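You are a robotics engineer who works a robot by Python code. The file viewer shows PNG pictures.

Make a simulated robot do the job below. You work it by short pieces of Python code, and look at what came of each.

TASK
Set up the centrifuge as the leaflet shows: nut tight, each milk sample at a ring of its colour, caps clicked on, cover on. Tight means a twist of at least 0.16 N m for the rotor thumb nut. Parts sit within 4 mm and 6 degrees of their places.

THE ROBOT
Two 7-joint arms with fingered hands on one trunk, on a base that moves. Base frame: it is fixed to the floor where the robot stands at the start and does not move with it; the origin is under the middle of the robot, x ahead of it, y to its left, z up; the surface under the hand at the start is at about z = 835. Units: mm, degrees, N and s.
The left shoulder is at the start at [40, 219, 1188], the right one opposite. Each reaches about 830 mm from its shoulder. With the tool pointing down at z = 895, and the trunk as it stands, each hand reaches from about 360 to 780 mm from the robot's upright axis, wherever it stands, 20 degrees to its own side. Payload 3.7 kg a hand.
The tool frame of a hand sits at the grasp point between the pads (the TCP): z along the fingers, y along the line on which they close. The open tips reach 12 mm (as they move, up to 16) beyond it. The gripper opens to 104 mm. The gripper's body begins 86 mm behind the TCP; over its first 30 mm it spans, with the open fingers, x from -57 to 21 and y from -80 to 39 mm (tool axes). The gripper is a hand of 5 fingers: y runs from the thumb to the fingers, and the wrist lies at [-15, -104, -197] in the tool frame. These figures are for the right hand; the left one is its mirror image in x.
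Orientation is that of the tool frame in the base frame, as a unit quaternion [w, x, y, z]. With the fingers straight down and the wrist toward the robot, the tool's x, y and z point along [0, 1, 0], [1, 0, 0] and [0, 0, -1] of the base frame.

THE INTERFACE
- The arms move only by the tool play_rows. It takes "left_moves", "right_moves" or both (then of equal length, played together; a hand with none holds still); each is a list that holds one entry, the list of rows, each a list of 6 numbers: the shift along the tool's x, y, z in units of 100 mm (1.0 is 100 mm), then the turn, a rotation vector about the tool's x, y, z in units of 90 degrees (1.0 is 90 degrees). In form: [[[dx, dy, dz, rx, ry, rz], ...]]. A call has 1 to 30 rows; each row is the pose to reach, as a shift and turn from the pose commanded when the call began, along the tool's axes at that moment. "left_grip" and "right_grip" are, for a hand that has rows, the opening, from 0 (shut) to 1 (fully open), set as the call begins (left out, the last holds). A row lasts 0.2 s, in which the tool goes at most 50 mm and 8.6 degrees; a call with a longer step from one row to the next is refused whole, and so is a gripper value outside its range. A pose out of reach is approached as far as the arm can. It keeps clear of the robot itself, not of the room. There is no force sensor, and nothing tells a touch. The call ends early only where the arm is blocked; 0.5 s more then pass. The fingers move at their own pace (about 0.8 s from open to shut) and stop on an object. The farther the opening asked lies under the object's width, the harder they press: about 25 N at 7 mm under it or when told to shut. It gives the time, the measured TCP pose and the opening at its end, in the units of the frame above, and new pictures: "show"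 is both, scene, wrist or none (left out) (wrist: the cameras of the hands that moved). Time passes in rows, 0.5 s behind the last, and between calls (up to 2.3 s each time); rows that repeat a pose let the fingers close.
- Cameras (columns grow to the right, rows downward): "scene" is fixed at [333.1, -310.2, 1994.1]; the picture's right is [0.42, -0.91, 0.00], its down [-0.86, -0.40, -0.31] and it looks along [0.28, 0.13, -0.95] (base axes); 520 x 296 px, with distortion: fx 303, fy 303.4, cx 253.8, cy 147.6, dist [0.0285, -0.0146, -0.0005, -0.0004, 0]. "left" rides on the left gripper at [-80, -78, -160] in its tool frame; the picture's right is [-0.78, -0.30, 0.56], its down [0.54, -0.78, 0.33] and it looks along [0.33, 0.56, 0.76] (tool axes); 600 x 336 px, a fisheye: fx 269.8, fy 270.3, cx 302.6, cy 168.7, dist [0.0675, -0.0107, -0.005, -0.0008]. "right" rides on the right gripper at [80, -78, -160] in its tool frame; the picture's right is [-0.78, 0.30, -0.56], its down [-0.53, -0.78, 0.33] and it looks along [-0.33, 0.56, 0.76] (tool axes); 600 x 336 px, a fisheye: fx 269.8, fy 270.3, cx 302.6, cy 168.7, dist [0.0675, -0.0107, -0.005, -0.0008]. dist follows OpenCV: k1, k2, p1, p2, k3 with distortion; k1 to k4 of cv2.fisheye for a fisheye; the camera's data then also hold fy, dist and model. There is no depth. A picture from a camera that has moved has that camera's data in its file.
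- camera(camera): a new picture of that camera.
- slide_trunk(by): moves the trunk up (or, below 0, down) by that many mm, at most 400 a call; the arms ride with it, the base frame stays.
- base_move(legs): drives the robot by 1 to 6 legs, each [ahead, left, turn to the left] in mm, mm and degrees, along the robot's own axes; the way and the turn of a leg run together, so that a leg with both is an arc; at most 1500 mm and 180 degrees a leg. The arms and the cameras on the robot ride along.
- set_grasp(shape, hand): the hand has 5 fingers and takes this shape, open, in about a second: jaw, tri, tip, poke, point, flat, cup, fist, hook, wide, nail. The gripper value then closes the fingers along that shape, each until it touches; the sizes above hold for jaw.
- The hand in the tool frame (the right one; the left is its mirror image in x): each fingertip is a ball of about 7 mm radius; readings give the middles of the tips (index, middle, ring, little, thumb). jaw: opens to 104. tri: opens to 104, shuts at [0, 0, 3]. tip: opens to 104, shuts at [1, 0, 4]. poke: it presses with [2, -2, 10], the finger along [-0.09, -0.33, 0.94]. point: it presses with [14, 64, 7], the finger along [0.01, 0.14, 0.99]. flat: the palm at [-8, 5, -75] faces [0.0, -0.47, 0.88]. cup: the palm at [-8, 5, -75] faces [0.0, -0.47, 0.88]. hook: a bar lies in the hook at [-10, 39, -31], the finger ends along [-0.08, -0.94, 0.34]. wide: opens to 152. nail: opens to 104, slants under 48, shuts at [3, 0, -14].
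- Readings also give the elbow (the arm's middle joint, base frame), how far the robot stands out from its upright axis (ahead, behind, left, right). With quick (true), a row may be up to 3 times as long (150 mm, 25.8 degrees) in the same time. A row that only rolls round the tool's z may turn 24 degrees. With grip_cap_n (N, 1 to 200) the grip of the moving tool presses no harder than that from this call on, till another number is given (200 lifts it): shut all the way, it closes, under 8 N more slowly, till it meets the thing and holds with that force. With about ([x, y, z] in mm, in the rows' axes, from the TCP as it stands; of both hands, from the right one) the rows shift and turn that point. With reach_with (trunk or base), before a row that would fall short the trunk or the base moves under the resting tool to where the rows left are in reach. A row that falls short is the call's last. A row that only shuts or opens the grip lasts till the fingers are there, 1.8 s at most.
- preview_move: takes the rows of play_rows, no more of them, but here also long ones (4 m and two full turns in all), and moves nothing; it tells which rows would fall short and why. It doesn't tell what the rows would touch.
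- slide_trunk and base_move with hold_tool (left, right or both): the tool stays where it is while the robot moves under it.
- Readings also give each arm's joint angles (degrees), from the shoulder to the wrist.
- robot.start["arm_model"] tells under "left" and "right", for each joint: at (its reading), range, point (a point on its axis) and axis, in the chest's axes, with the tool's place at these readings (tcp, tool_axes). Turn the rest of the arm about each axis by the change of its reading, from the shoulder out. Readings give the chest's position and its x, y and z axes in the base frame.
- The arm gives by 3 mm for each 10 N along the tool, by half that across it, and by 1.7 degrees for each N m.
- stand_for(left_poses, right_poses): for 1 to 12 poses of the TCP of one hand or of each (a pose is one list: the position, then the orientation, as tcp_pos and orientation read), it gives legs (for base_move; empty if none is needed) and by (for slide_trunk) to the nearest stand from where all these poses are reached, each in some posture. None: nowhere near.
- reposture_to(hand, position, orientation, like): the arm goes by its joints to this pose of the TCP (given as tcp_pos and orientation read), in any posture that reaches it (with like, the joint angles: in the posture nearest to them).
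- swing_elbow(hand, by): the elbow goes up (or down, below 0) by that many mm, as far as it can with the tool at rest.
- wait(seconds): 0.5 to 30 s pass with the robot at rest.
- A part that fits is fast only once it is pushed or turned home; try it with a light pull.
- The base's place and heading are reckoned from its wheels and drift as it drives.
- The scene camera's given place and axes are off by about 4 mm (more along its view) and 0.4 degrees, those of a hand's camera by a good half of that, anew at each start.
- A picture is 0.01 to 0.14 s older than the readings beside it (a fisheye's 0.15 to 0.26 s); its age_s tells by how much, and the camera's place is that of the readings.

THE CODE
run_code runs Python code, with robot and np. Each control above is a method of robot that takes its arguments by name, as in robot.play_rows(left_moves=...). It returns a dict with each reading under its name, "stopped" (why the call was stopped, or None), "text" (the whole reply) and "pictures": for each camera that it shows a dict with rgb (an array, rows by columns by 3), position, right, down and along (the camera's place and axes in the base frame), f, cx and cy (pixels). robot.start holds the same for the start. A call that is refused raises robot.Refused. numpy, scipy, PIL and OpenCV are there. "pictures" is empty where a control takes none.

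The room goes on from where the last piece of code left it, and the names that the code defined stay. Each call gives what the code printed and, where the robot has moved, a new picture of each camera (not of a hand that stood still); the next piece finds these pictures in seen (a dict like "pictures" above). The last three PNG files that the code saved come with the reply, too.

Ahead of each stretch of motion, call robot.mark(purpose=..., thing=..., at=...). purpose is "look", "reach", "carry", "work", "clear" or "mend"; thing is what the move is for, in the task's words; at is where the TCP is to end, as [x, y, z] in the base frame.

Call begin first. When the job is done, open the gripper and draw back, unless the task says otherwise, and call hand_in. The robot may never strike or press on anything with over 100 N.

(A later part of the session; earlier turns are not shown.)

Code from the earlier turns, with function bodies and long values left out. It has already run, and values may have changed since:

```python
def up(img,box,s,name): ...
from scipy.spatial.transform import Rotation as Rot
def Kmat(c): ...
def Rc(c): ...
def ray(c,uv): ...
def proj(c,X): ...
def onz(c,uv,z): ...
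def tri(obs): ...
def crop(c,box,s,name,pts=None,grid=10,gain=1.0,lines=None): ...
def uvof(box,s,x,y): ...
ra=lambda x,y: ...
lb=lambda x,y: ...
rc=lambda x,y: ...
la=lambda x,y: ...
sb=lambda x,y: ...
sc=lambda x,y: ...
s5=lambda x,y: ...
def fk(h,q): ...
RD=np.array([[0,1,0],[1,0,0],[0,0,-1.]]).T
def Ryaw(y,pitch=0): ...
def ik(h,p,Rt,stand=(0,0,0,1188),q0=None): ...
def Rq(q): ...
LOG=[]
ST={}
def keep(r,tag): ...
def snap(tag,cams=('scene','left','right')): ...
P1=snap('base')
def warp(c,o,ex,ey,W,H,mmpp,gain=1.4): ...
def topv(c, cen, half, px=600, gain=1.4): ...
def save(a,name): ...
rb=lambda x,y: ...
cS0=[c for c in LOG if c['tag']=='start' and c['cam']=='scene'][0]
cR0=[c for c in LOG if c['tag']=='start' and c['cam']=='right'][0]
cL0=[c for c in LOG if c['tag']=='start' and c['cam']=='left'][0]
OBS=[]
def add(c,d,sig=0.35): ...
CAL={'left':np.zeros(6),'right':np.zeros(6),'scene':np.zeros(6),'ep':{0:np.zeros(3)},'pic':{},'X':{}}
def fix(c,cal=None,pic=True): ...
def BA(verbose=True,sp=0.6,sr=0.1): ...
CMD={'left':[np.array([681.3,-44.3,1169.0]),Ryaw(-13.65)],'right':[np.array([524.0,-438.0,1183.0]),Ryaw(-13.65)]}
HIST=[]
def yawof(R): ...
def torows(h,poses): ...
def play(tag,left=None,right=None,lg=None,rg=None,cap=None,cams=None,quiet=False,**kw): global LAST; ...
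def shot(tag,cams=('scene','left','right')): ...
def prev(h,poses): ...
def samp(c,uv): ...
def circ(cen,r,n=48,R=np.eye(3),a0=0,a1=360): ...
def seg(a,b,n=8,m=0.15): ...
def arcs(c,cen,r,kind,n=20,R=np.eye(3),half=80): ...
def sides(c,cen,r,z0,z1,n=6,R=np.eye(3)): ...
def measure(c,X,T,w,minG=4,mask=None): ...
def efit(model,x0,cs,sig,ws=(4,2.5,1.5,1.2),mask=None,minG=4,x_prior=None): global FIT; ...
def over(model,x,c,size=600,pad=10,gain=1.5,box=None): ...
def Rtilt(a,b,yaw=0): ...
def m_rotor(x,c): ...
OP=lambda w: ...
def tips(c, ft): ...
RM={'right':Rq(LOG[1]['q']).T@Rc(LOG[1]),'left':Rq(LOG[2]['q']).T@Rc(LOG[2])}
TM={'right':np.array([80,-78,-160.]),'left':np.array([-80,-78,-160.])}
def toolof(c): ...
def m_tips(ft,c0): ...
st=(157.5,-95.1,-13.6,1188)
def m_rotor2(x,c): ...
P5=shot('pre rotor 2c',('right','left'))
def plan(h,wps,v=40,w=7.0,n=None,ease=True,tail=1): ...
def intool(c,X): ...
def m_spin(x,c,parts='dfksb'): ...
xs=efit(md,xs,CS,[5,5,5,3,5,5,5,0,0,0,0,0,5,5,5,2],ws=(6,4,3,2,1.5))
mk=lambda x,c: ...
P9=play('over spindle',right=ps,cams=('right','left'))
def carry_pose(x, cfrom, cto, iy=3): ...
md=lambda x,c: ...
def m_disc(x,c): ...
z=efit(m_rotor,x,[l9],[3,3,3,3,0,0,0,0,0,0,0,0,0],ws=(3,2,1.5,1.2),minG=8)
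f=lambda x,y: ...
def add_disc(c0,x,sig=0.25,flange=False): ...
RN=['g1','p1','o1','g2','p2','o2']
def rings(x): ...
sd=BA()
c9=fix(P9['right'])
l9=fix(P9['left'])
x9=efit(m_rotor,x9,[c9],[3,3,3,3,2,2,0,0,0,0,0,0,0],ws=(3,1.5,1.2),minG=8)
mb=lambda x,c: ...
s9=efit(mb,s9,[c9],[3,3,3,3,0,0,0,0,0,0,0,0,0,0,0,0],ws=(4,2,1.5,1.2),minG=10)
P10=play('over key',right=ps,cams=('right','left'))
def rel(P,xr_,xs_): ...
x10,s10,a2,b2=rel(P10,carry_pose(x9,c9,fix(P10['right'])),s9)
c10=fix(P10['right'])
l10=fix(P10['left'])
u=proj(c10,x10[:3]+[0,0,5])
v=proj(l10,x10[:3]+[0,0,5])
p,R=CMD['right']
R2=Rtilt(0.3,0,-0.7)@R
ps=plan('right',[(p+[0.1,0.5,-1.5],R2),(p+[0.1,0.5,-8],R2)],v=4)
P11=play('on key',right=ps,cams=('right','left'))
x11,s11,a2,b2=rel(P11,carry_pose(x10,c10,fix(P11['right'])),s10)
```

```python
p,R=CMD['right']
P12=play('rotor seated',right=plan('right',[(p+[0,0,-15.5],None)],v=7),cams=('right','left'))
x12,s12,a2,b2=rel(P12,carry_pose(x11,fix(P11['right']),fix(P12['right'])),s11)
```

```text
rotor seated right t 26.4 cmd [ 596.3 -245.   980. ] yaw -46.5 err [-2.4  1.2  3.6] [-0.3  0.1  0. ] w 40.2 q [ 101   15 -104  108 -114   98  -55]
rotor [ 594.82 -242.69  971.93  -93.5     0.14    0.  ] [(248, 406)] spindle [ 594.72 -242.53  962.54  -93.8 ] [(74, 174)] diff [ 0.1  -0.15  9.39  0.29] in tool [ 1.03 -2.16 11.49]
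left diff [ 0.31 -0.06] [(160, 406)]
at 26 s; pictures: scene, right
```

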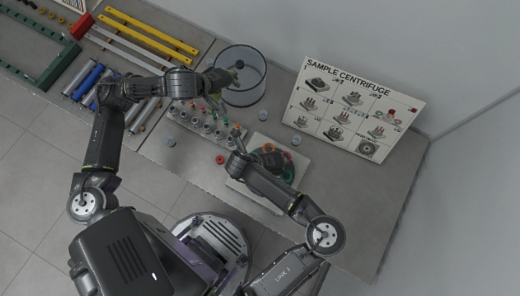

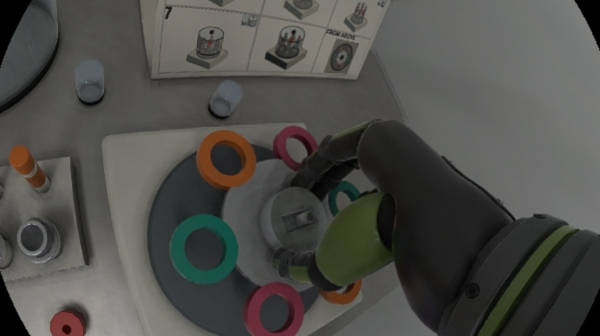

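```python
SP=np.array([594.5,-242.3,962.5])
def camat(h,p,R):
    c=dict(LOG[1] if h=='right' else LOG[2]); Rm=R@RM[h]
    c.update(position=np.array(p)+R@TM[h],right=Rm[:,0],down=Rm[:,1],along=Rm[:,2]); return c
def Rh(yaw,pitch,roll): return Rot.from_euler('z',yaw,degrees=True).as_matrix()@Rot.from_euler('y',-pitch,degrees=True).as_matrix()@Rot.from_euler('x',roll,degrees=True).as_matrix()@RD
tp=np.array([SP+[88*np.cos(a),88*np.sin(a),z] for a in np.linspace(0,6.28,12) for z in(5,75)])
rng=np.random.default_rng(0); res=[]
for i in range(60000):
    p=rng.uniform([480,-620,950],[740,-400,1150]); y,pi_,ro=rng.uniform([-10,-10,0],[50,35,45]); R=Rh(y,pi_,ro); c=camat('right',p,R)
    v=SP+[0,0,25]-c['position']; D=np.linalg.norm(v); az=np.degrees(np.arctan2(v[1],v[0])); el=np.degrees(np.arccos(-v[2]/D))
    if D>340 or az<78 or az>110 or el<42: continue
    uv=proj(c,tp)
    if uv[:,1].min()<8 or uv[:,1].max()>328 or uv[:,0].max()>270 or np.hypot(uv[:,0]-302,uv[:,1]-168).max()>295: continue
    hp=np.array([[0,60,5],[0,-60,5],[24,0,-60],[80,-78,-160]])@R.T+p
    if np.hypot(*(hp[:,:2]-SP[:2]).T).min()<190: continue
    res.append((D+abs(ro)*1.0+abs(pi_)*.7-az*0.8,p,(y,pi_,ro),D,az,el))
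res.sort(key=lambda r:r[0]); print(len(res))
q0=ST['right_joint angles']
for r_ in res[:14]:
    q,e=ik('right',r_[1],Rh(*r_[2]),st,q0=[75,35,-65,100,-120,80,-140]); print(r_[1].round(),np.round(r_[2]),np.round(r_[3:]),q.round(),round(e,1))
```

```text
247
[ 704. -406.  991.] [46.  2. 31.] [300. 105.  53.] [  73.   40.  -62.   80.  -90.   68. -169.] 120.0
[ 706. -417. 1002.] [43. -5. 27.] [304. 107.  49.] [  78.   40.  -67.   77.  -90.   71. -169.] 108.8
[ 705. -405. 1002.] [36.  1. 33.] [302. 104.  51.] [  69.   39.  -54.   76.  -90.   71. -169.] 91.3
[ 678. -411. 1027.] [28.  3. 26.] [298.  91.  44.] [  71.   45.  -56.   84.  -90.   68. -169.] 53.6
[ 700. -408. 1021.] [30. -1. 30.] [305. 102.  45.] [  72.   39.  -55.   75.  -90.   73. -169.] 66.6
[ 677. -414.  967.] [29. -1. 40.] [292.  99.  58.] [  59.   39.  -43.   76.  -90.   75. -169.] 73.8
[ 682. -427. 1029.] [43. 13. 11.] [300.  83.  50.] [ 106.   53. -113.  100.  -90.   28. -169.] 89.3
[ 718. -407. 1018.] [45.  4. 26.] [309. 104.  49.] [  78.   42.  -68.   82.  -90.   62. -169.] 114.5
[ 659. -434. 1017.] [36.  3. 18.] [302.  85.  48.] [  81.   52.  -74.   93.  -90.   59. -169.] 77.4
[ 695. -411.  966.] [41. 14. 31.] [290.  94.  63.] [  69.   49.  -69.   90.  -90.   47. -169.] 117.7
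[ 710. -402. 1027.] [31. -2. 32.] [311. 107.  45.] [  72.   36.  -53.   72.  -90.   75. -169.] 71.0
[ 676. -426.  967.] [35. -5. 38.] [300. 101.  58.] [  63.   39.  -48.   74.  -90.   78. -169.] 88.9
[ 683. -421.  961.] [41. 11. 32.] [296.  94.  63.] [  67.   49.  -65.   89.  -90.   54. -169.] 118.4
[ 662. -444. 1022.] [ 23. -10.  24.] [309.  96.  44.] [  75.   44.  -58.   77.  -90.   79. -169.] 42.5
at 26 s; pictures: none, as the robot has not moved
```

```python
res=[]
for i in range(150000):
    p=rng.uniform([440,-600,950],[720,-380,1150]); y,pi_,ro=rng.uniform([-25,-15,0],[25,35,50]); R=Rh(y,pi_,ro)
    cp=p+R@TM['right']; v=SP+[0,0,25]-cp; D=np.linalg.norm(v); az=np.degrees(np.arctan2(v[1],v[0])); el=np.degrees(np.arccos(-v[2]/D))
    if D>330 or az<55 or az>110 or el<38: continue
    c=camat('right',p,R); uv=proj(c,tp)
    if uv[:,1].min()<8 or uv[:,1].max()>328 or uv[:,0].max()>270 or np.hypot(uv[:,0]-302,uv[:,1]-168).max()>300: continue
    hp=np.array([[0,60,5],[0,-60,5],[24,0,-60],[80,-78,-160]])@R.T+p
    if np.hypot(*(hp[:,:2]-SP[:2]).T).min()<180: continue
    res.append((y+0.3*ro+0.4*pi_-az*0.8+D*.3,p,(y,pi_,ro),D,az,el))
res.sort(key=lambda r:r[0]); print(len(res))
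k=0
for r_ in res[:120]:
    q,e=ik('right',r_[1],Rh(*r_[2]),st,q0=[75,35,-65,100,-120,80,-140])
    if e<1: print(r_[1].round(),np.round(r_[2]),np.round(r_[3:]),q.round(),round(e,1)); k+=1
    if k>20: break
```

```text
1116
[ 543. -415.  997.] [-22. -12.  31.] [279.  61.  44.] [  62.   71.  -60.  119. -103.   61. -112.] 0.0
[ 663. -423. 1027.] [  9. -15.  25.] [297. 102.  39.] [  73.   38.  -51.   69.  -94.   86. -166.] 0.0
[ 532. -420.  960.] [-25. -15.  43.] [286.  62.  56.] [  57.   79.  -67.  119.  -99.   40. -110.] 0.0
[ 579. -449. 1010.] [-24. -15.  42.] [322.  75.  49.] [  59.   71.  -56.  107.  -91.   54. -120.] 0.0
[ 608. -442. 1000.] [-12. -14.  39.] [306.  83.  49.] [  58.   59.  -49.   94.  -89.   65. -139.] 0.0
[ 565. -443. 1048.] [-23. -14.  29.] [325.  73.  39.] [  68.   66.  -54.  110.  -97.   74. -118.] 0.0
[ 571. -424.  969.] [-16. -15.  46.] [291.  73.  55.] [  52.   69.  -56.  105.  -85.   48. -131.] 0.0
[ 629. -436. 1021.] [ -6. -11.  34.] [307.  88.  43.] [  63.   52.  -48.   88.  -91.   72. -146.] 0.0
[ 638. -448. 1033.] [ -9. -11.  35.] [326.  89.  44.] [  64.   53.  -47.   86.  -91.   72. -144.] 0.0
[ 521. -415. 1003.] [-20. -14.  29.] [289.  57.  44.] [  64.   74.  -61.  121. -100.   63. -114.] 0.0
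[ 601. -433. 1033.] [-12. -11.  33.] [312.  79.  41.] [  63.   60.  -51.  100.  -93.   68. -134.] 0.0
[ 566. -443. 1020.] [-10. -14.  26.] [302.  73.  42.] [  66.   63.  -54.  104.  -93.   74. -136.] 0.0
[ 536. -422.  962.] [-21. -11.  42.] [288.  61.  57.] [  56.   78.  -67.  117.  -96.   38. -119.] 0.0
[ 560. -427. 1002.] [-19. -14.  42.] [308.  69.  50.] [  58.   73.  -58.  111.  -89.   50. -123.] 0.0
[ 629. -446. 1039.] [-7. -9. 31.] [321.  86.  41.] [  65.   54.  -49.   90.  -93.   73. -145.] 0.0
[ 583. -431. 1015.] [ -6. -11.  27.] [292.  74.  42.] [  64.   60.  -53.  101.  -93.   71. -141.] 0.0
[ 614. -455. 1050.] [-12.  -9.  29.] [329.  82.  40.] [  67.   58.  -50.   95.  -95.   73. -139.] 0.0
[ 532. -442. 1028.] [-13. -15.  19.] [300.  63.  39.] [  69.   67.  -57.  112.  -96.   79. -130.] 0.0
[ 672. -421. 1030.] [  9. -13.  34.] [314. 102.  42.] [  70.   37.  -46.   65.  -90.   84. -167.] 0.0
[ 508. -446. 1038.] [-23. -14.  22.] [320.  58.  41.] [  70.   75.  -58.  120.  -97.   76. -116.] 0.0
[ 573. -438.  976.] [ -4. -14.  34.] [287.  76.  51.] [  56.   62.  -52.   97.  -86.   65. -148.] 0.0
at 26 s; pictures: none, as the robot has not moved
```

```python
WATCH=(np.array([622,-432,1002.]),Rh(-4,-14,36))
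c=camat('right',*WATCH); v=SP+[0,0,25]-c['position']; print(c['position'],np.degrees(np.arctan2(v[1],v[0])),proj(c,tp).min(0),proj(c,tp).max(0))
p,R=CMD['right']
pr=[(p,R)]+plan('right',[(p+[0,0,42],None),((606,-340,1040),Rh(-25,-6,15)),WATCH],v=35,w=7.5)
print(len(pr)); prev('right',pr)
robot.mark(purpose='clear',thing='rotor',at=WATCH[0].tolist())
P13=play('right clear',right=pr,rg=OP(58))
robot.mark(purpose='reach',thing='rotor thumb nut',at=[567,-49,853])
r=robot.set_grasp(shape='tri',hand='left'); keep(r,'tri')
pl=plan('left',[((590,-47,1000),-18),((567,-49,893),-20)],v=42)
P13=play('pre nut',left=pl,lg=OP(46),cap=12,cams=('left','right','scene'))
print(ST['left_fingertips'])
```

```text
[ 587.04 -458.95 1192.09] 88.0285947206697 [16.22 97.57] [191.38 294.12]
14
every row is in reach
right fingertips at the last pose, as now bent (base frame): [[647.0, -424.0, 998.0], [643.0, -437.0, 988.0], [622.0, -489.0, 1041.0], [618.0, -502.0, 1038.0], [591.0, -427.0, 1008.0]]
right clear right t 30.7 cmd [ 622. -432. 1002.] yaw -4.0 err [-1.9  1.4  1.4] [-0.   0.1 -0.2] w 59.4 q [  88   59  -90   88  -70   55 -151]
pre nut left t 34.6 cmd [567. -49. 893.] yaw -20.0 err [-0.7  0.   1.5] [-0.1  0.1  0.2] w 47.6 q [ 55  51 -76 135  30 -85  74]
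[[-8.8, 31.4, 4.7], [8.3, 30.7, 3.0], [24.7, -7.1, -55.7], [36.0, -8.1, -61.2], [-0.3, -31.6, 3.2]]
at 35 s; pictures: scene, right, left
```

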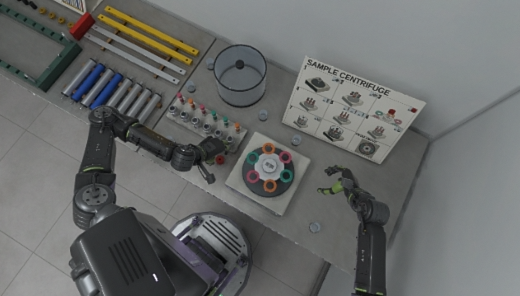

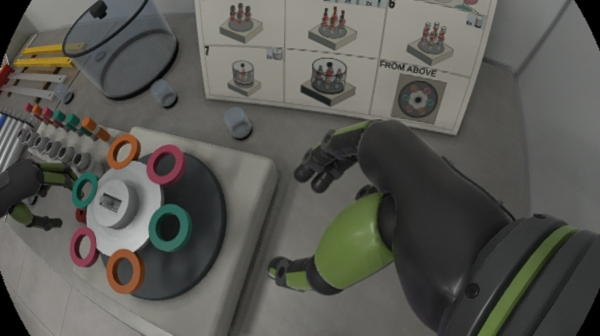

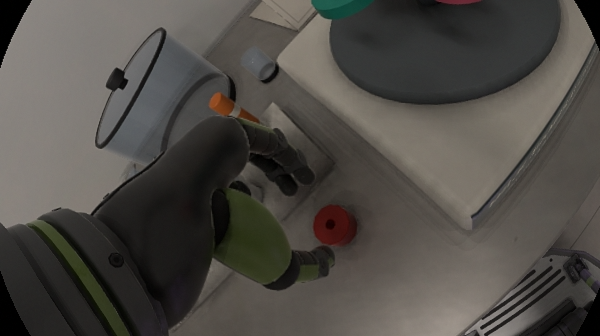

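```python
cl=fix(P13['left']); cr=fix(P13['right'])
# nut: x,y,ztop,tiltx,tilty,r,h,hole r
def m_nut(x,c):
    R=Rtilt(x[3],x[4]); o=np.array(x[:3])
    return [arcs(c,o,x[5],'far',24,R,90),circ(o,x[7],14,R),arcs(c,o-R[:,2]*x[6],x[5],'near',18,R,75),sides(c,o,x[5],-x[6]+2,-2,4,R)]
xn=efit(m_nut,[567,-49,859.5,0,0,16,21,4],[cl],[4,4,0,0,0,3,4,2],ws=(5,3,2,1.5)); print(xn,FIT['n'],FIT['med'])
xn2=efit(m_nut,xn,[cl,fix(P12['right']),fix(cR0),fix(cL0),fix(P5['left'])],[4,4,4,0,0,3,4,2],ws=(3,2,1.5)); print(xn2,FIT['n'],FIT['med'])
xR=efit(m_rotor,x12,[cr],[4,4,4,3,2,2,0,0,0,0,0,0,0],ws=(5,3,1.5,1.2),minG=8); print(xR,FIT['n'])
sR=efit(mb,s12,[cr],[3,3,3,3,0,0,0,0,0,0,0,0,0,0,0,0],ws=(4,2,1.5,1.2),minG=10); print(sR[:4],FIT['n'],FIT['med'])
sL=efit(mb,s12,[cl],[3,3,3,3,0,0,0,0,0,0,0,0,0,0,0,0],ws=(4,2,1.5,1.2),minG=10); print(sL[:4],FIT['n'],FIT['med'])
save(np.hstack([over(m_nut,xn,cl,600,gain=2),over(m_tips(ST['left_fingertips'][:2]+ST['left_fingertips'][4:],P13['left']),[0,0,0,6.5],cl,600,gain=2.5,pad=20)]),'a.png')
save(over(lambda x,c:m_rotor(xR,c)+mb(sR,c)+m_spin(sR,c,'s'),None,cr,1200,box=(50,110,290,320),gain=1.5),'b.png')
save(over(mb,sL,cl,1200,box=(250,0,600,250),gain=1.5),'c.png')
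```

```text
[565.97 -48.07 859.5    0.     0.    16.34  17.76   4.28] [(55, 64)] [0.14]
[567.59 -49.43 857.5    0.     0.    16.77  16.87   4.12] [(14, 64), (19, 64), (64, 64), (61, 64), (55, 64)] [0.95, 0.53, 0.12, 0.1, 0.26]
[ 594.76 -242.34  973.36  -93.39   -0.07    0.19   66.15   13.61   21.98   15.23   23.83   14.4     6.34] [(373, 406)]
[ 594.2  -240.62  963.71  -93.85] [(90, 174)] [0.13]
[ 593.88 -241.68  963.22  -94.03] [(70, 174)] [0.14]
at 35 s; pictures: a.png, b.png, c.png
```

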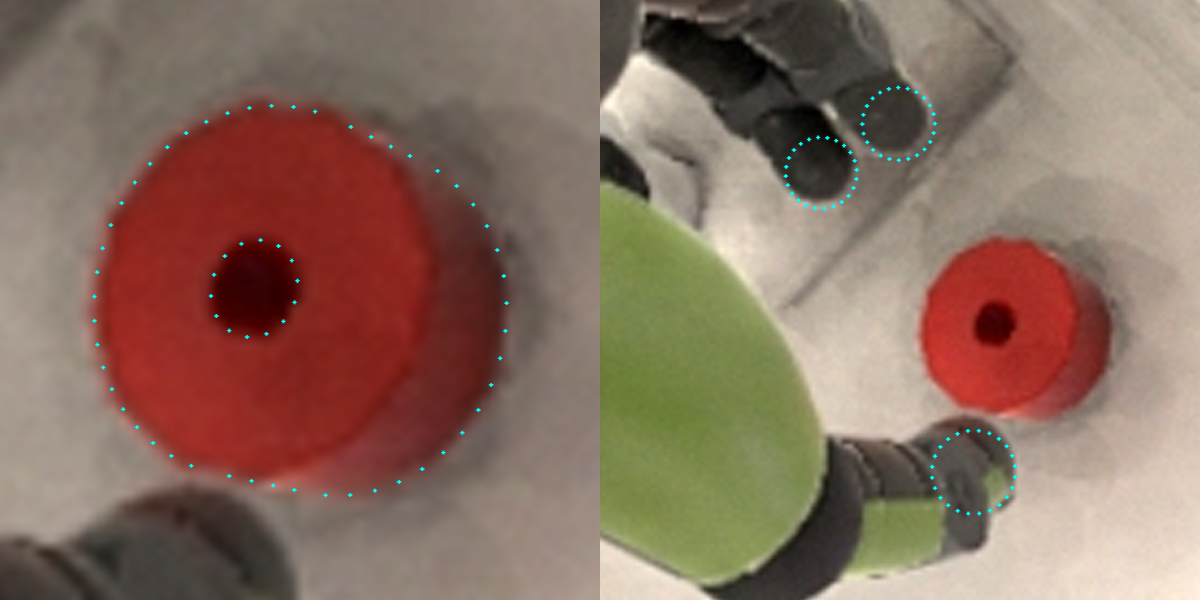

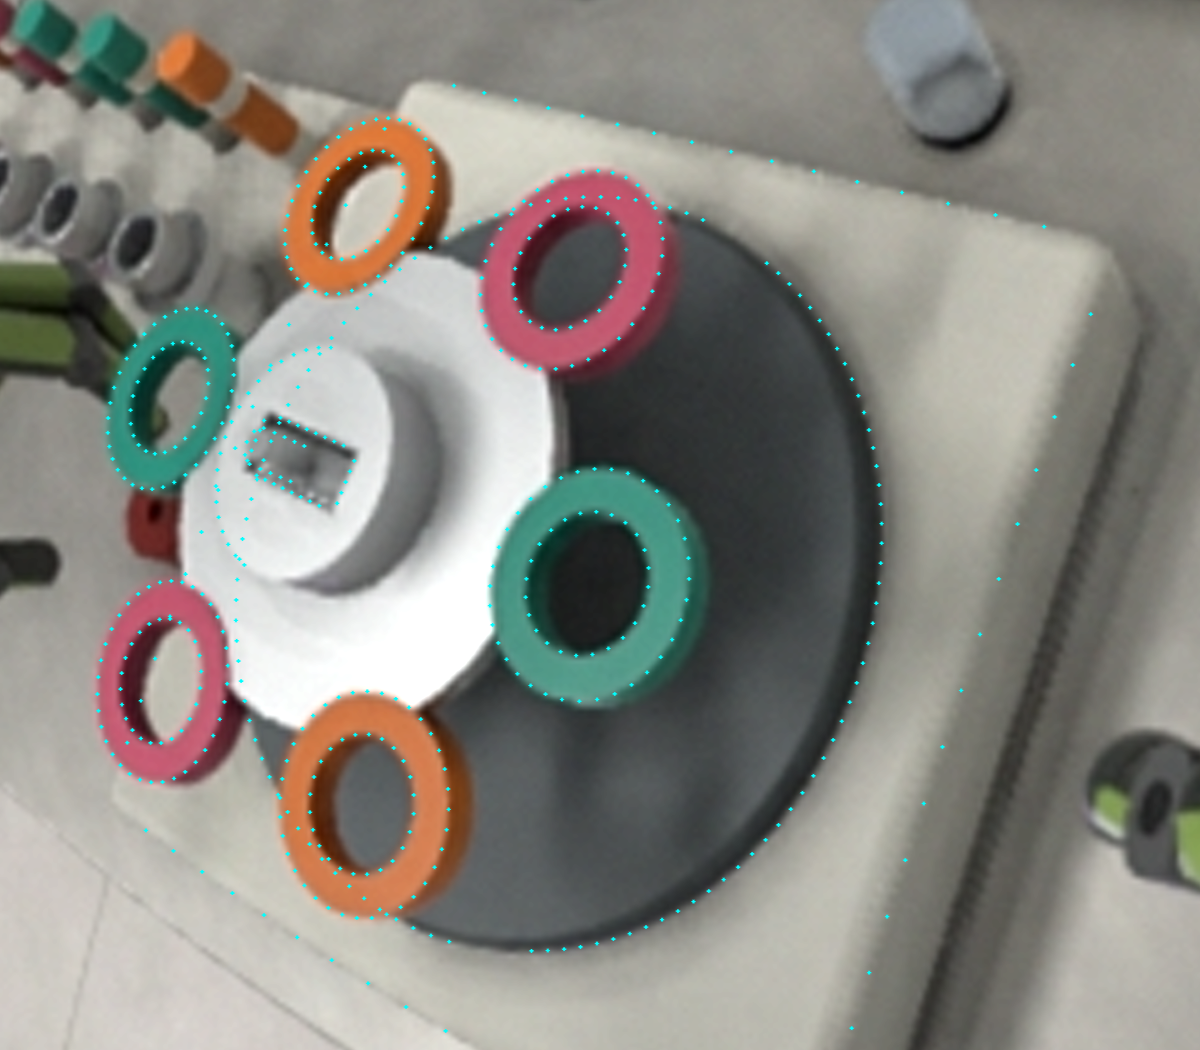

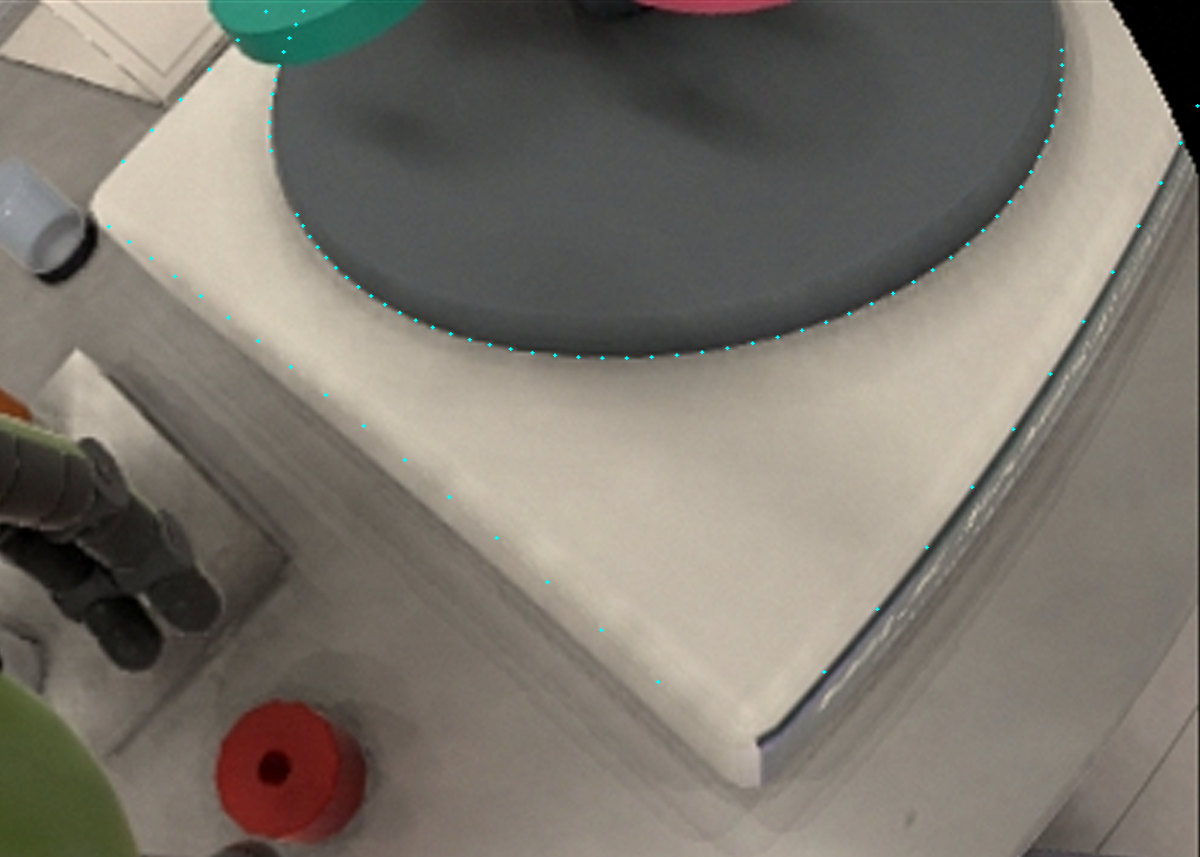

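```python
add(P13['left'],dict(nut=proj(cl,xn[:3])),0.2); add(P13['left'],dict(disc=proj(cl,sL[:3]+[0,0,sL[5]])),1.0)
add(P13['right'],{'R'+RN[k]:proj(cr,rings(xR)[k]) for k in range(6)},0.2); add(P13['right'],dict(disc=proj(cr,sR[:3]+[0,0,sR[5]])),0.7)
f=lambda x,y:np.array([50+x/5,110+y/5])
add(P13['right'],dict(nut=f(155,511),b6=f(137,242),s6=f(181,59),s5=f(104,41),b5=f(60,206)),0.4)
c12=fix(P12['right']); add(P12['right'],{'R'+RN[k]:proj(c12,rings(x12)[k]) for k in (1,2,3,4)},0.2); add(P12['right'],dict(disc=proj(c12,s12[:3]+[0,0,s12[5]])),0.4)
y=efit(m_nut,xn,[c12],[4,4,0,0,0,0,0,0],ws=(4,2,1.5)); add(P12['right'],dict(nut=proj(c12,y[:3])),0.4); print(y,FIT['n'])
cs=fix(P13['scene']); y=efit(m_rotor,xR,[cs],[4,4,4,3,0,0,0,0,0,0,0,0,0],ws=(2,1.5,1.2)); print(y,FIT['n']); add(P13['scene'],{'R'+RN[k]:proj(cs,rings(y)[k]) for k in range(6)},0.25)
l12=fix(P12['left']); y=efit(m_rotor,xR,[l12],[4,4,4,3,0,0,0,0,0,0,0,0,0],ws=(3,2,1.5,1.2),minG=8); print(y,FIT['n']); add(P12['left'],{'R'+RN[k]:proj(l12,rings(y)[k]) for k in (1,2)},0.3)
for o in [o for o in OBS if o[0]==P1['left']['id'] and o[1] in('nut','b6','b5','b4','b3','s6','s5','s4','s1','disc')]: add(P12['left'],{o[1]:o[2]},0.4)
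sd=BA()
for n in('disc','flange','nut','b6','s6','b1','Rg1','Rg2','Ro1','Ro2','capA_bot','rackFR'): print(n,CAL['X'][n],sd['X'][n])
cl=fix(P13['left'],pic=False); xn=efit(m_nut,np.r_[CAL['X']['nut'],xn[3:]],[cl],[4,4,0,0,0,3,4,2],ws=(5,3,2,1.5)); print(xn,intool(P13['left'],xn[:3]),toolof(P13['left'])[0])
```

```text
[568.17 -49.29 859.5    0.     0.    16.34  17.76   4.28] [(33, 64)]
[ 594.43 -242.05  969.35  -93.54   -0.07    0.19   66.15   13.61   21.98   15.23   23.83   14.4     6.34] [(379, 406)]
[ 594.82 -243.07  971.89  -93.53   -0.07    0.19   66.15   13.61   21.98   15.23   23.83   14.4     6.34] [(162, 406)]
left [-0.47  0.61 -0.18 -0.13  0.15 -0.07] [1.31 1.19 1.16 0.13 0.13 0.11]
right [-0.25  0.82 -2.3  -0.03 -0.13  0.09] [1.02 1.27 1.2  0.11 0.12 0.12]
scene [ 1.22 -0.07  2.03 -0.23 -0.34 -0.34] [2.93 3.08 2.52 0.16 0.15 0.13]
ep {0: array([ 1.32, -1.27,  0.21])} cost 46.42919718020488 453
0 scene start 0 []
1 right start [ 0.32 -0.59 -0.44 -0.14  0.03 -0.08] []
2 left start [-0.28  0.55  0.79  0.02 -0.03  0.02] []
4 left base [-0.33  0.59 -0.08  0.05  0.05  0.01] []
5 right base [-0.25  0.49  0.12  0.04  0.03  0.02] []
14 left pre rotor 2c [ 0.49  0.1  -0.15  0.01 -0.05 -0.04] []
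18 right over spindle [ 0.79  0.27 -0.11  0.01 -0.11  0.01] [('s6', [-0.1, 0.6])]
19 left over spindle [-0.06 -0.26 -0.03 -0.05  0.05  0.05] []
24 right rotor seated [-0.22  0.02  0.69  0.03  0.02  0.03] []
25 left rotor seated [-0.18 -0.36 -0.35 -0.03  0.01 -0.01] []
26 left pre nut [ 0.18 -0.61 -0.05 -0.   -0.   -0.01] []
27 right pre nut [-0.32 -0.19 -0.21  0.02 -0.05 -0.03] []
28 scene pre nut 0 []
disc [ 593.32 -241.6   906.91] [1.16 0.95 1.28]
flange [ 593.6  -241.54  961.23] [1.17 0.96 1.4 ]
nut [566.38 -48.23 858.92] [1.29 1.08 1.36]
b6 [642.63 -59.2  916.8 ] [1.25 1.03 1.37]
s6 [698.96 -62.84 934.77] [1.26 1.01 1.37]
b1 [660.81 200.17 916.38] [1.94 1.72 2.5 ]
Rg1 [ 589.73 -308.13  972.18] [1.14 1.24 1.74]
Rg2 [ 597.59 -176.33  973.06] [1.16 0.98 1.13]
Ro1 [ 652.94 -212.91  973.  ] [1.11 0.92 1.12]
Ro2 [ 534.21 -271.75  972.63] [1.23 1.23 1.53]
capA_bot [547.59 161.28 840.13] [2.02 1.99 3.99]
rackFR [616.83 -88.03 865.06] [1.36 1.12 2.05]
[566.2  -47.58 858.92   0.     0.    16.44  17.77   4.3 ] [ 0.32  0.76 33.8 ] [565.47 -47.61 892.72]
at 35 s; pictures: none, as the robot has not moved
```

```python
p,R=CMD['left']; d=R@np.array([0.3,1.2,38.0])
P14=play('down nut',left=plan('left',[(p+d,None)],v=20),lg=OP(40),cams=('left',))
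c=fix(P14['left'],pic=False); y=efit(m_nut,xn,[c],[3,3,2,0,0,0,0,0],ws=(4,2,1.5)); print(y,FIT['n'],intool(P14['left'],y[:3]))
robot.mark(purpose='carry',thing='rotor thumb nut',at=[594,-242,1003])
P15=play('grip nut',lg=OP(21),cap=12,cams=('left',))
c=fix(P15['left'],pic=False); xn15=efit(m_nut,y,[c],[3,3,1,0,0,0,0,0],ws=(4,2,1.5)); print(xn15,FIT['n'],intool(P15['left'],xn15[:3]),ST['left_fingertips'])
save(np.hstack([over(m_nut,y,fix(P14['left']),700,gain=2.2,pad=20),over(m_nut,xn15,c,700,gain=2.2,pad=20)]),'a.png')
```

```text
down nut left t 35.9 cmd [568.2 -49.1 855. ] yaw -20.0 err [-1.9  0.2  0.8] [-0.1  0.1  0.2] w 41.6 q [ 50  50 -78 132  23 -81  75]
[568.75 -49.15 857.47   0.     0.    16.44  17.77   4.3 ] [(49, 64)] [ 0.45  1.41 -1.92]
grip nut left t 37.2 cmd [568.2 -49.1 855. ] yaw -20.0 err [-1.8  0.3  1.1] [-0.1  0.1  0.2] w 27.0 q [ 50  50 -78 132  23 -81  75]
[568.93 -48.27 857.34   0.     0.    16.44  17.77   4.3 ] [(40, 64)] [ 1.23  1.16 -1.47] [[-8.4, 18.3, 4.0], [10.0, 20.2, 3.7], [24.7, -7.0, -60.7], [36.0, -8.0, -66.1], [0.2, -21.9, 2.4]]
at 37 s; pictures: scene, left, a.png
```

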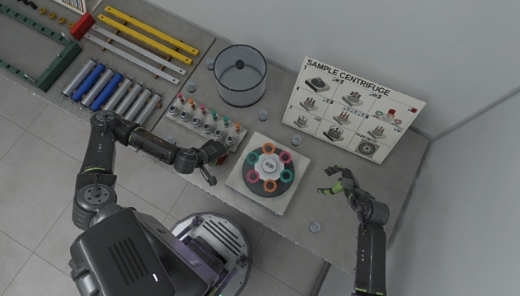

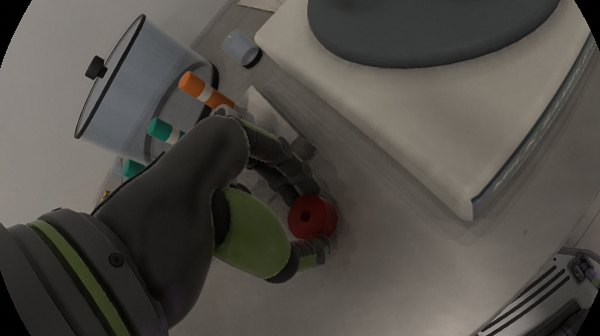

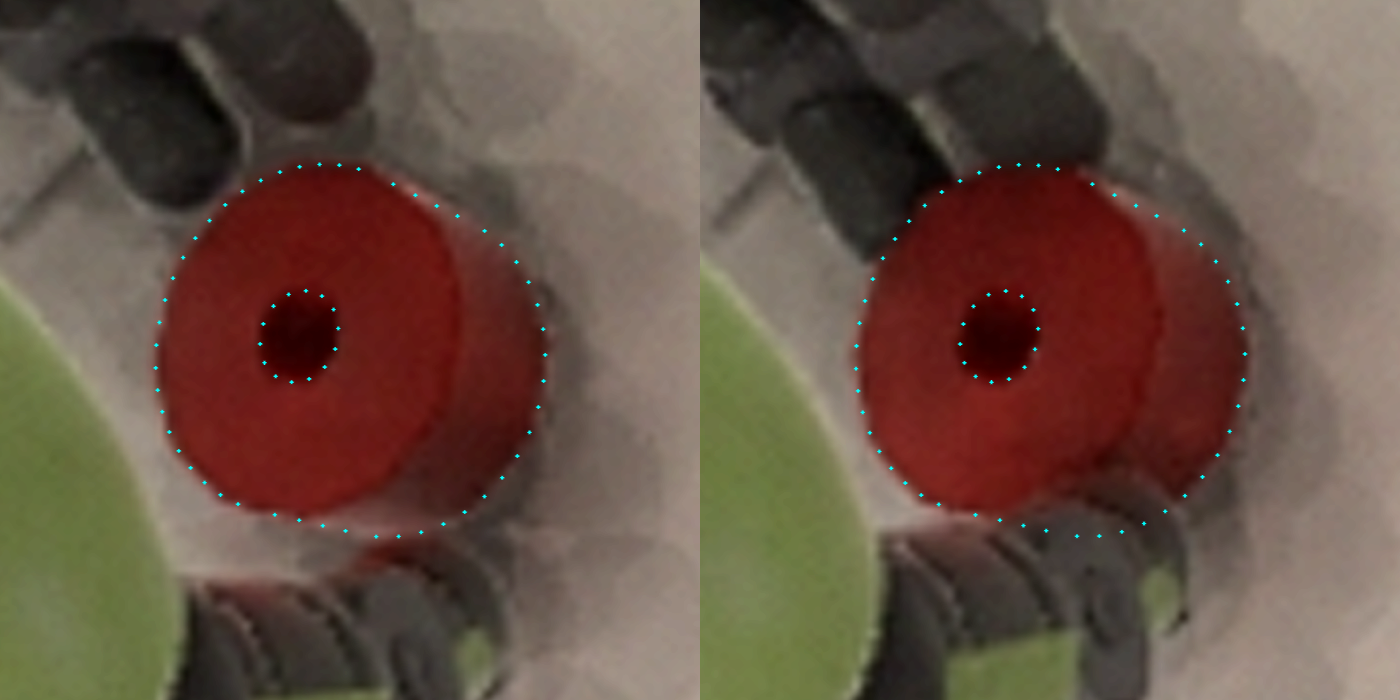

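```python
p,R=CMD['left']
pl=plan('left',[(p+[0,0,45],-19),((572,-85,1005),-8),((590,-190,1030),8),((595.3,-242.5,1019),15)],v=42)
prev('left',pl[::2]+[(np.array([595,-242.5,1003.]),Ryaw(y)) for y in range(15,-111,-15)])
P16=play('nut over stud',left=pl,cams=('left','right'))
def regist(c0,xr_,ws=(4,2,1.5,1.2),free=(3,3,3,2,1,1)):
    """shift the camera so that the rotor model lies where it is known to be"""
    c=fix(c0,pic=False); y=efit(m_rotor,xr_,[c],list(free)+[0]*7,ws=ws,minG=8); n=FIT['n'],FIT['med']
    D=Rtilt(xr_[4],xr_[5],xr_[3])@Rtilt(y[4],y[5],y[3]).T; Rn=D@Rc(c); o=dict(c)
    o.update(position=xr_[:3]+D@(c['position']-y[:3]),right=Rn[:,0],down=Rn[:,1],along=Rn[:,2]); o['reg']=(np.round(y[:6]-xr_[:6],2),n)
    return o
XR=xR.copy(); XR[:3]=np.mean([CAL['X']['R'+n] for n in RN],0); XR[3]=-93.45; XR[4:6]=0; print(XR)
l=regist(P16['left'],XR); r_=regist(P16['right'],XR); print(l['reg'],r_['reg'])
pt,Rt=toolof(l); x=xn15.copy(); x[:3]=pt+Rt@np.array([1,1,-2])
ya=efit(m_nut,x,[l,r_],[3,3,3,2,2,0,0,0],ws=(5,3,2,1.5)); print(ya,FIT['n'],FIT['med'],FIT['sd'])
save(np.hstack([over(m_nut,ya,l,700,gain=2,pad=25),over(m_nut,ya,r_,700,gain=1.7,pad=25)]),'a.png')
```

```text
every row is in reach
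left fingertips at the last pose, as now bent (base frame): [[580.0, -257.0, 1000.0], [597.0, -264.0, 1001.0], [620.0, -242.0, 1064.0], [631.0, -243.0, 1070.0], [599.0, -221.0, 1001.0]]
nut over stud left t 40.3 cmd [ 595.3 -242.5 1019. ] yaw 15.0 err [-2.2  0.6  0.4] [ 0.1  0.1 -0.1] w 23.1 q [ 100    3  -95   96   67 -104  119]
[ 593.63 -242.34  972.81  -93.45    0.      0.     66.15   13.61   21.98   15.23   23.83   14.4     6.34]
(array([ 2.25,  0.1 , -0.67, -0.24, -0.25,  0.05]), ([(250, 406)], [0.14])) (array([ 0.47, -0.52,  1.03, -0.03,  0.02,  0.13]), ([(283, 406)], [0.11]))
[ 592.25 -241.38 1021.58   -2.16   -0.18   16.44   17.77    4.3 ] [(44, 64), (52, 64)] [0.26, 0.15] [0.13 0.19 0.2  0.61 0.76 0.   0.   0.  ]
at 40 s; pictures: scene, left, a.png
```

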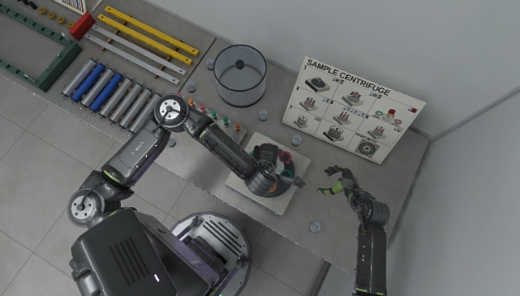

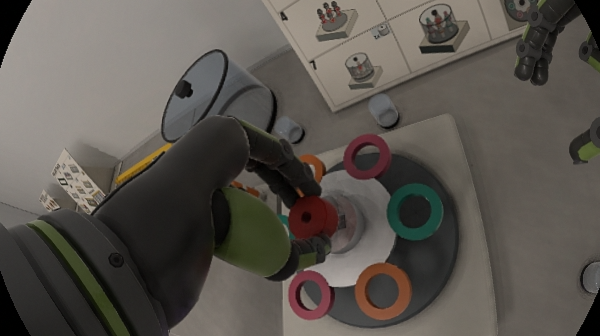

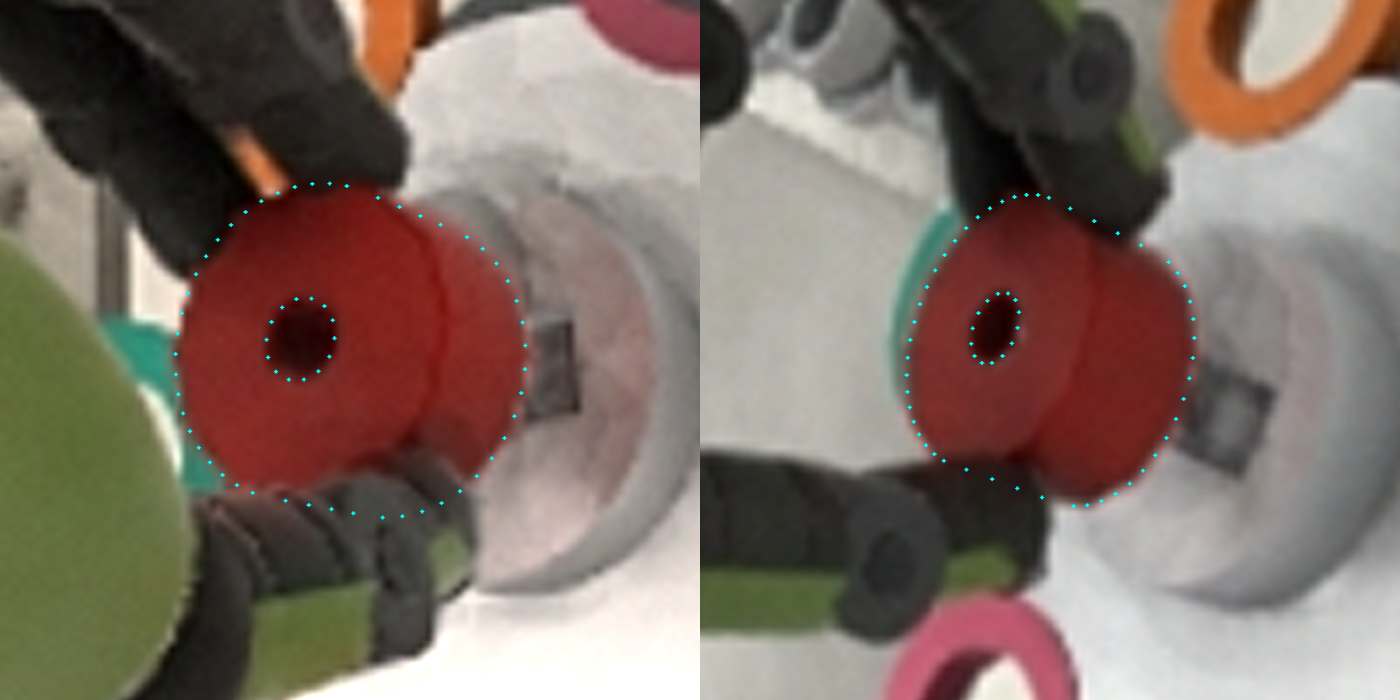

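```python
p,R=CMD['left']
P17=play('nut on stud',left=plan('left',[(p+[1.2,-0.6,-2],None),(p+[1.3,-0.6,-9.5],None)],v=4),cams=('left','right'))
def nutlook(P,guess,show=True,nm='a.png',ws=(4,2,1.5)):
    l=regist(P['left'],XR); r_=regist(P['right'],XR)
    y=efit(m_nut,guess,[l,r_],[3,3,3,2,2,0,0,0],ws=ws,x_prior=np.r_[guess[:3],0,0,guess[5:]]); pt,Rt=toolof(l)
    print('nut',y[:5],FIT['n'],'gap to hub',round(y[2]-y[6]-XR[2]-XR[9],1),'tool',pt,'yaw',round(yawof(Rt),2),'in tool',Rt.T@(y[:3]-pt),'rotor reg',r_['reg'][0])
    if show: save(np.hstack([over(m_nut,y,l,600,gain=2,pad=25),over(m_nut,y,r_,600,gain=1.7,pad=25)]),nm)
    return y
g=ya.copy(); g[:3]+=[1.3,-.6,-9]; ya=nutlook(P17,g)
```

```text
nut on stud left t 42.2 cmd [ 596.6 -243.1 1009.5] yaw 15.0 err [-2.5  0.6  3.6] [ 0.  0. -0.] w 24.0 q [  99    3  -95   96   66 -103  119]
nut [ 593.07 -241.59 1015.08   -0.18   -1.74] [(38, 64), (48, 64)] gap to hub 9.3 tool [ 592.92 -243.27 1012.39] yaw 15.14 in tool [ 1.58  0.58 -2.7 ] rotor reg [ 0.42 -0.41  1.1  -0.03 -0.    0.13]
at 42 s; pictures: scene, left, a.png
```

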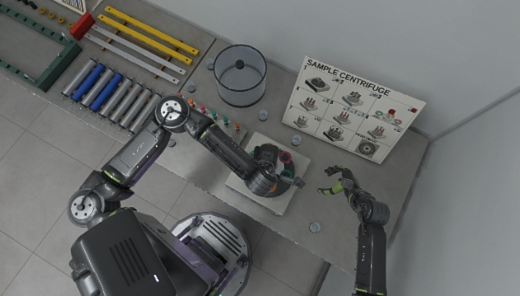

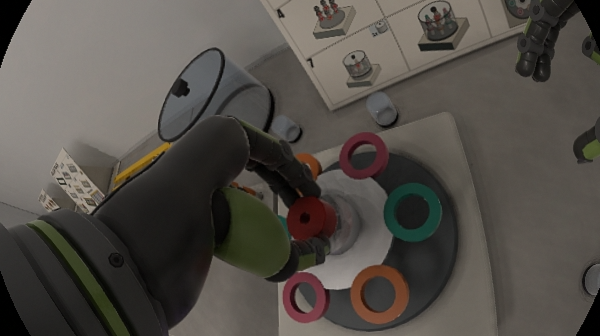

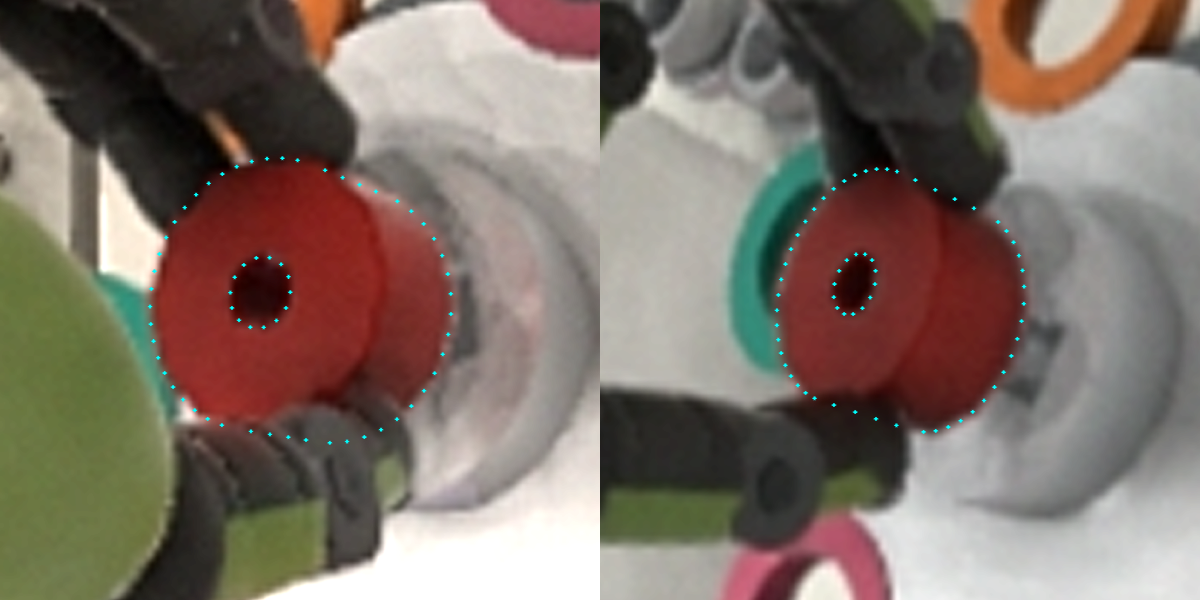

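```python
def roll(h,deg,about=(0,0,0),step=15,lead=0,tag='roll',grip=None,cap=None,cams=None,tail=True):
    """pure roll about the tool z (positive = clockwise from above)"""
    k=max(0,int(np.ceil(abs(deg)/step-1.3))); vel=np.r_[np.zeros(lead),.6,np.ones(k),.6,.15]
    if tail: vel=np.r_[vel,.002]
    ang=np.cumsum(vel)/vel.sum()*deg
    a={h+'_moves':[[[0,0,0,0,0,float(x/90)] for x in ang]]}
    if grip is not None: a[h+'_grip']=float(grip)
    if cap is not None: a['grip_cap_n']=cap
    if np.any(about): a['about']=[float(v) for v in about]
    r=robot.play_rows(**a); r['pictures']={}; keep(r,tag)
    p,R=CMD[h]; R2=R@Rot.from_euler('z',deg,degrees=True).as_matrix(); ab=np.array(about,float); CMD[h]=[p+R@ab-R2@ab,R2]
    e=np.array(r[h+'_tcp_pos'])-CMD[h][0]; er=np.degrees(Rot.from_matrix(Rq(r[h+'_orientation'])@R2.T).as_rotvec())
    HIST.append((h,tag,CMD[h][0].copy(),e,er,r[h+'_joint angles'],r['chest position']))
    print(tag,'t',r['t'],'cmd',CMD[h][0].round(1),'yaw',round(yawof(R2),1),'err',e.round(1),er.round(2),'w',r[h+'_width'],'q',np.round(r[h+'_joint angles']).astype(int),'tips',[r[h+'_fingertips'][i] for i in(0,1,4)])
    if r['stopped']: print('STOPPED',r['stopped'],r['text'])
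    if cams: return shot(tag,cams)
robot.mark(purpose='work',thing='rotor thumb nut',at=[594,-242,1011])
P18=roll('left',120,about=(0.8,0.3,0),step=14,tag='screw 1',cams=('left','right'))
ya=nutlook(P18,ya)
```

```text
screw 1 t 44.8 cmd [ 596.  -241.8 1009.5] yaw -105.0 err [-2.9 -0.7  2.8] [0.04 0.34 0.3 ] w 24.0 q [ 89  23 -86  89 107 -60 -29] tips [[-9.7, 17.1, 4.8], [8.9, 19.1, 4.2], [-1.4, -21.0, 2.9]]
nut [ 593.41 -241.95 1014.59   -0.94    1.1 ] [(44, 64), (19, 64)] gap to hub 8.8 tool [ 592.62 -240.82 1011.82] yaw -104.1 in tool [ 1.03  0.9  -2.78] rotor reg [ 0.61 -0.68  1.98 -0.01  0.02  0.06]
at 45 s; pictures: scene, left, a.png
```

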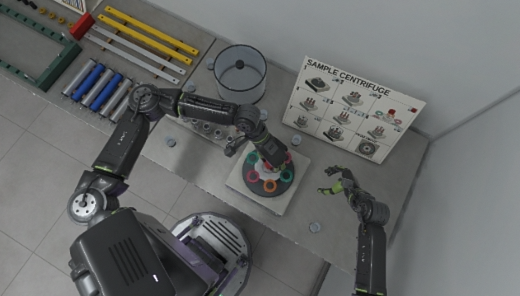

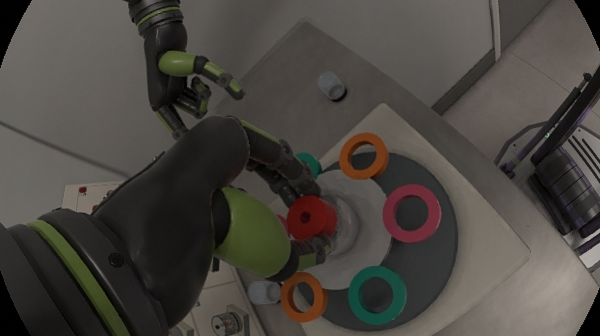

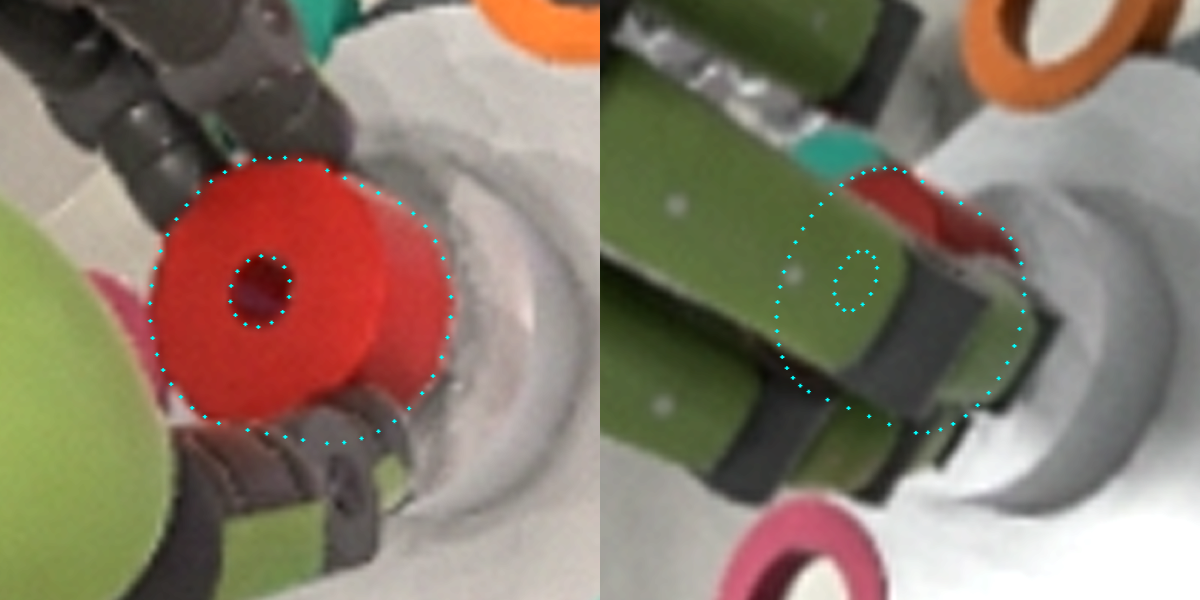

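```python
p,R=CMD['left']
P19=play('pull nut',left=plan('left',[(p+[0,0,4.5],None)],v=6),cams=('left','right'))
yb=nutlook(P19,ya)
for PP in(P17,P18,P19):
    l=regist(PP['left'],XR); y=efit(m_nut,ya,[l],[0,0,3,0,0,0,0,0],ws=(3,2,1.5)); print(y[:3],toolof(l)[0],l['reg'])
```

```text
pull nut left t 45.8 cmd [ 596.  -241.8 1014. ] yaw -105.0 err [-3.3 -0.4 -0.8] [0.3 0.5 0.2] w 24.5 q [ 90  23 -86  89 107 -61 -29]
nut [ 593.62 -242.5  1013.66    0.66   -0.31] [(43, 64), (20, 64)] gap to hub 7.8 tool [ 592.91 -240.29 1012.88] yaw -104.81 in tool [ 1.25  1.95 -0.79] rotor reg [ 0.44 -0.35  1.21  0.02 -0.03  0.13]
[ 593.41 -241.95 1015.51] [ 592.92 -243.27 1012.39] (array([ 1.26, -0.41, -1.32, -0.21, -0.17,  0.11]), ([(238, 406)], [0.18]))
[ 593.41 -241.95 1014.59] [ 592.62 -240.82 1011.82] (array([ 1.65, -1.13, -0.45, -0.67,  0.19,  0.17]), ([(243, 406)], [0.14]))
[ 593.41 -241.95 1014.46] [ 592.91 -240.29 1012.88] (array([-0.24, -0.58, -0.69, -0.01,  0.25,  0.17]), ([(240, 406)], [0.17]))
at 46 s; pictures: scene, a.png
```

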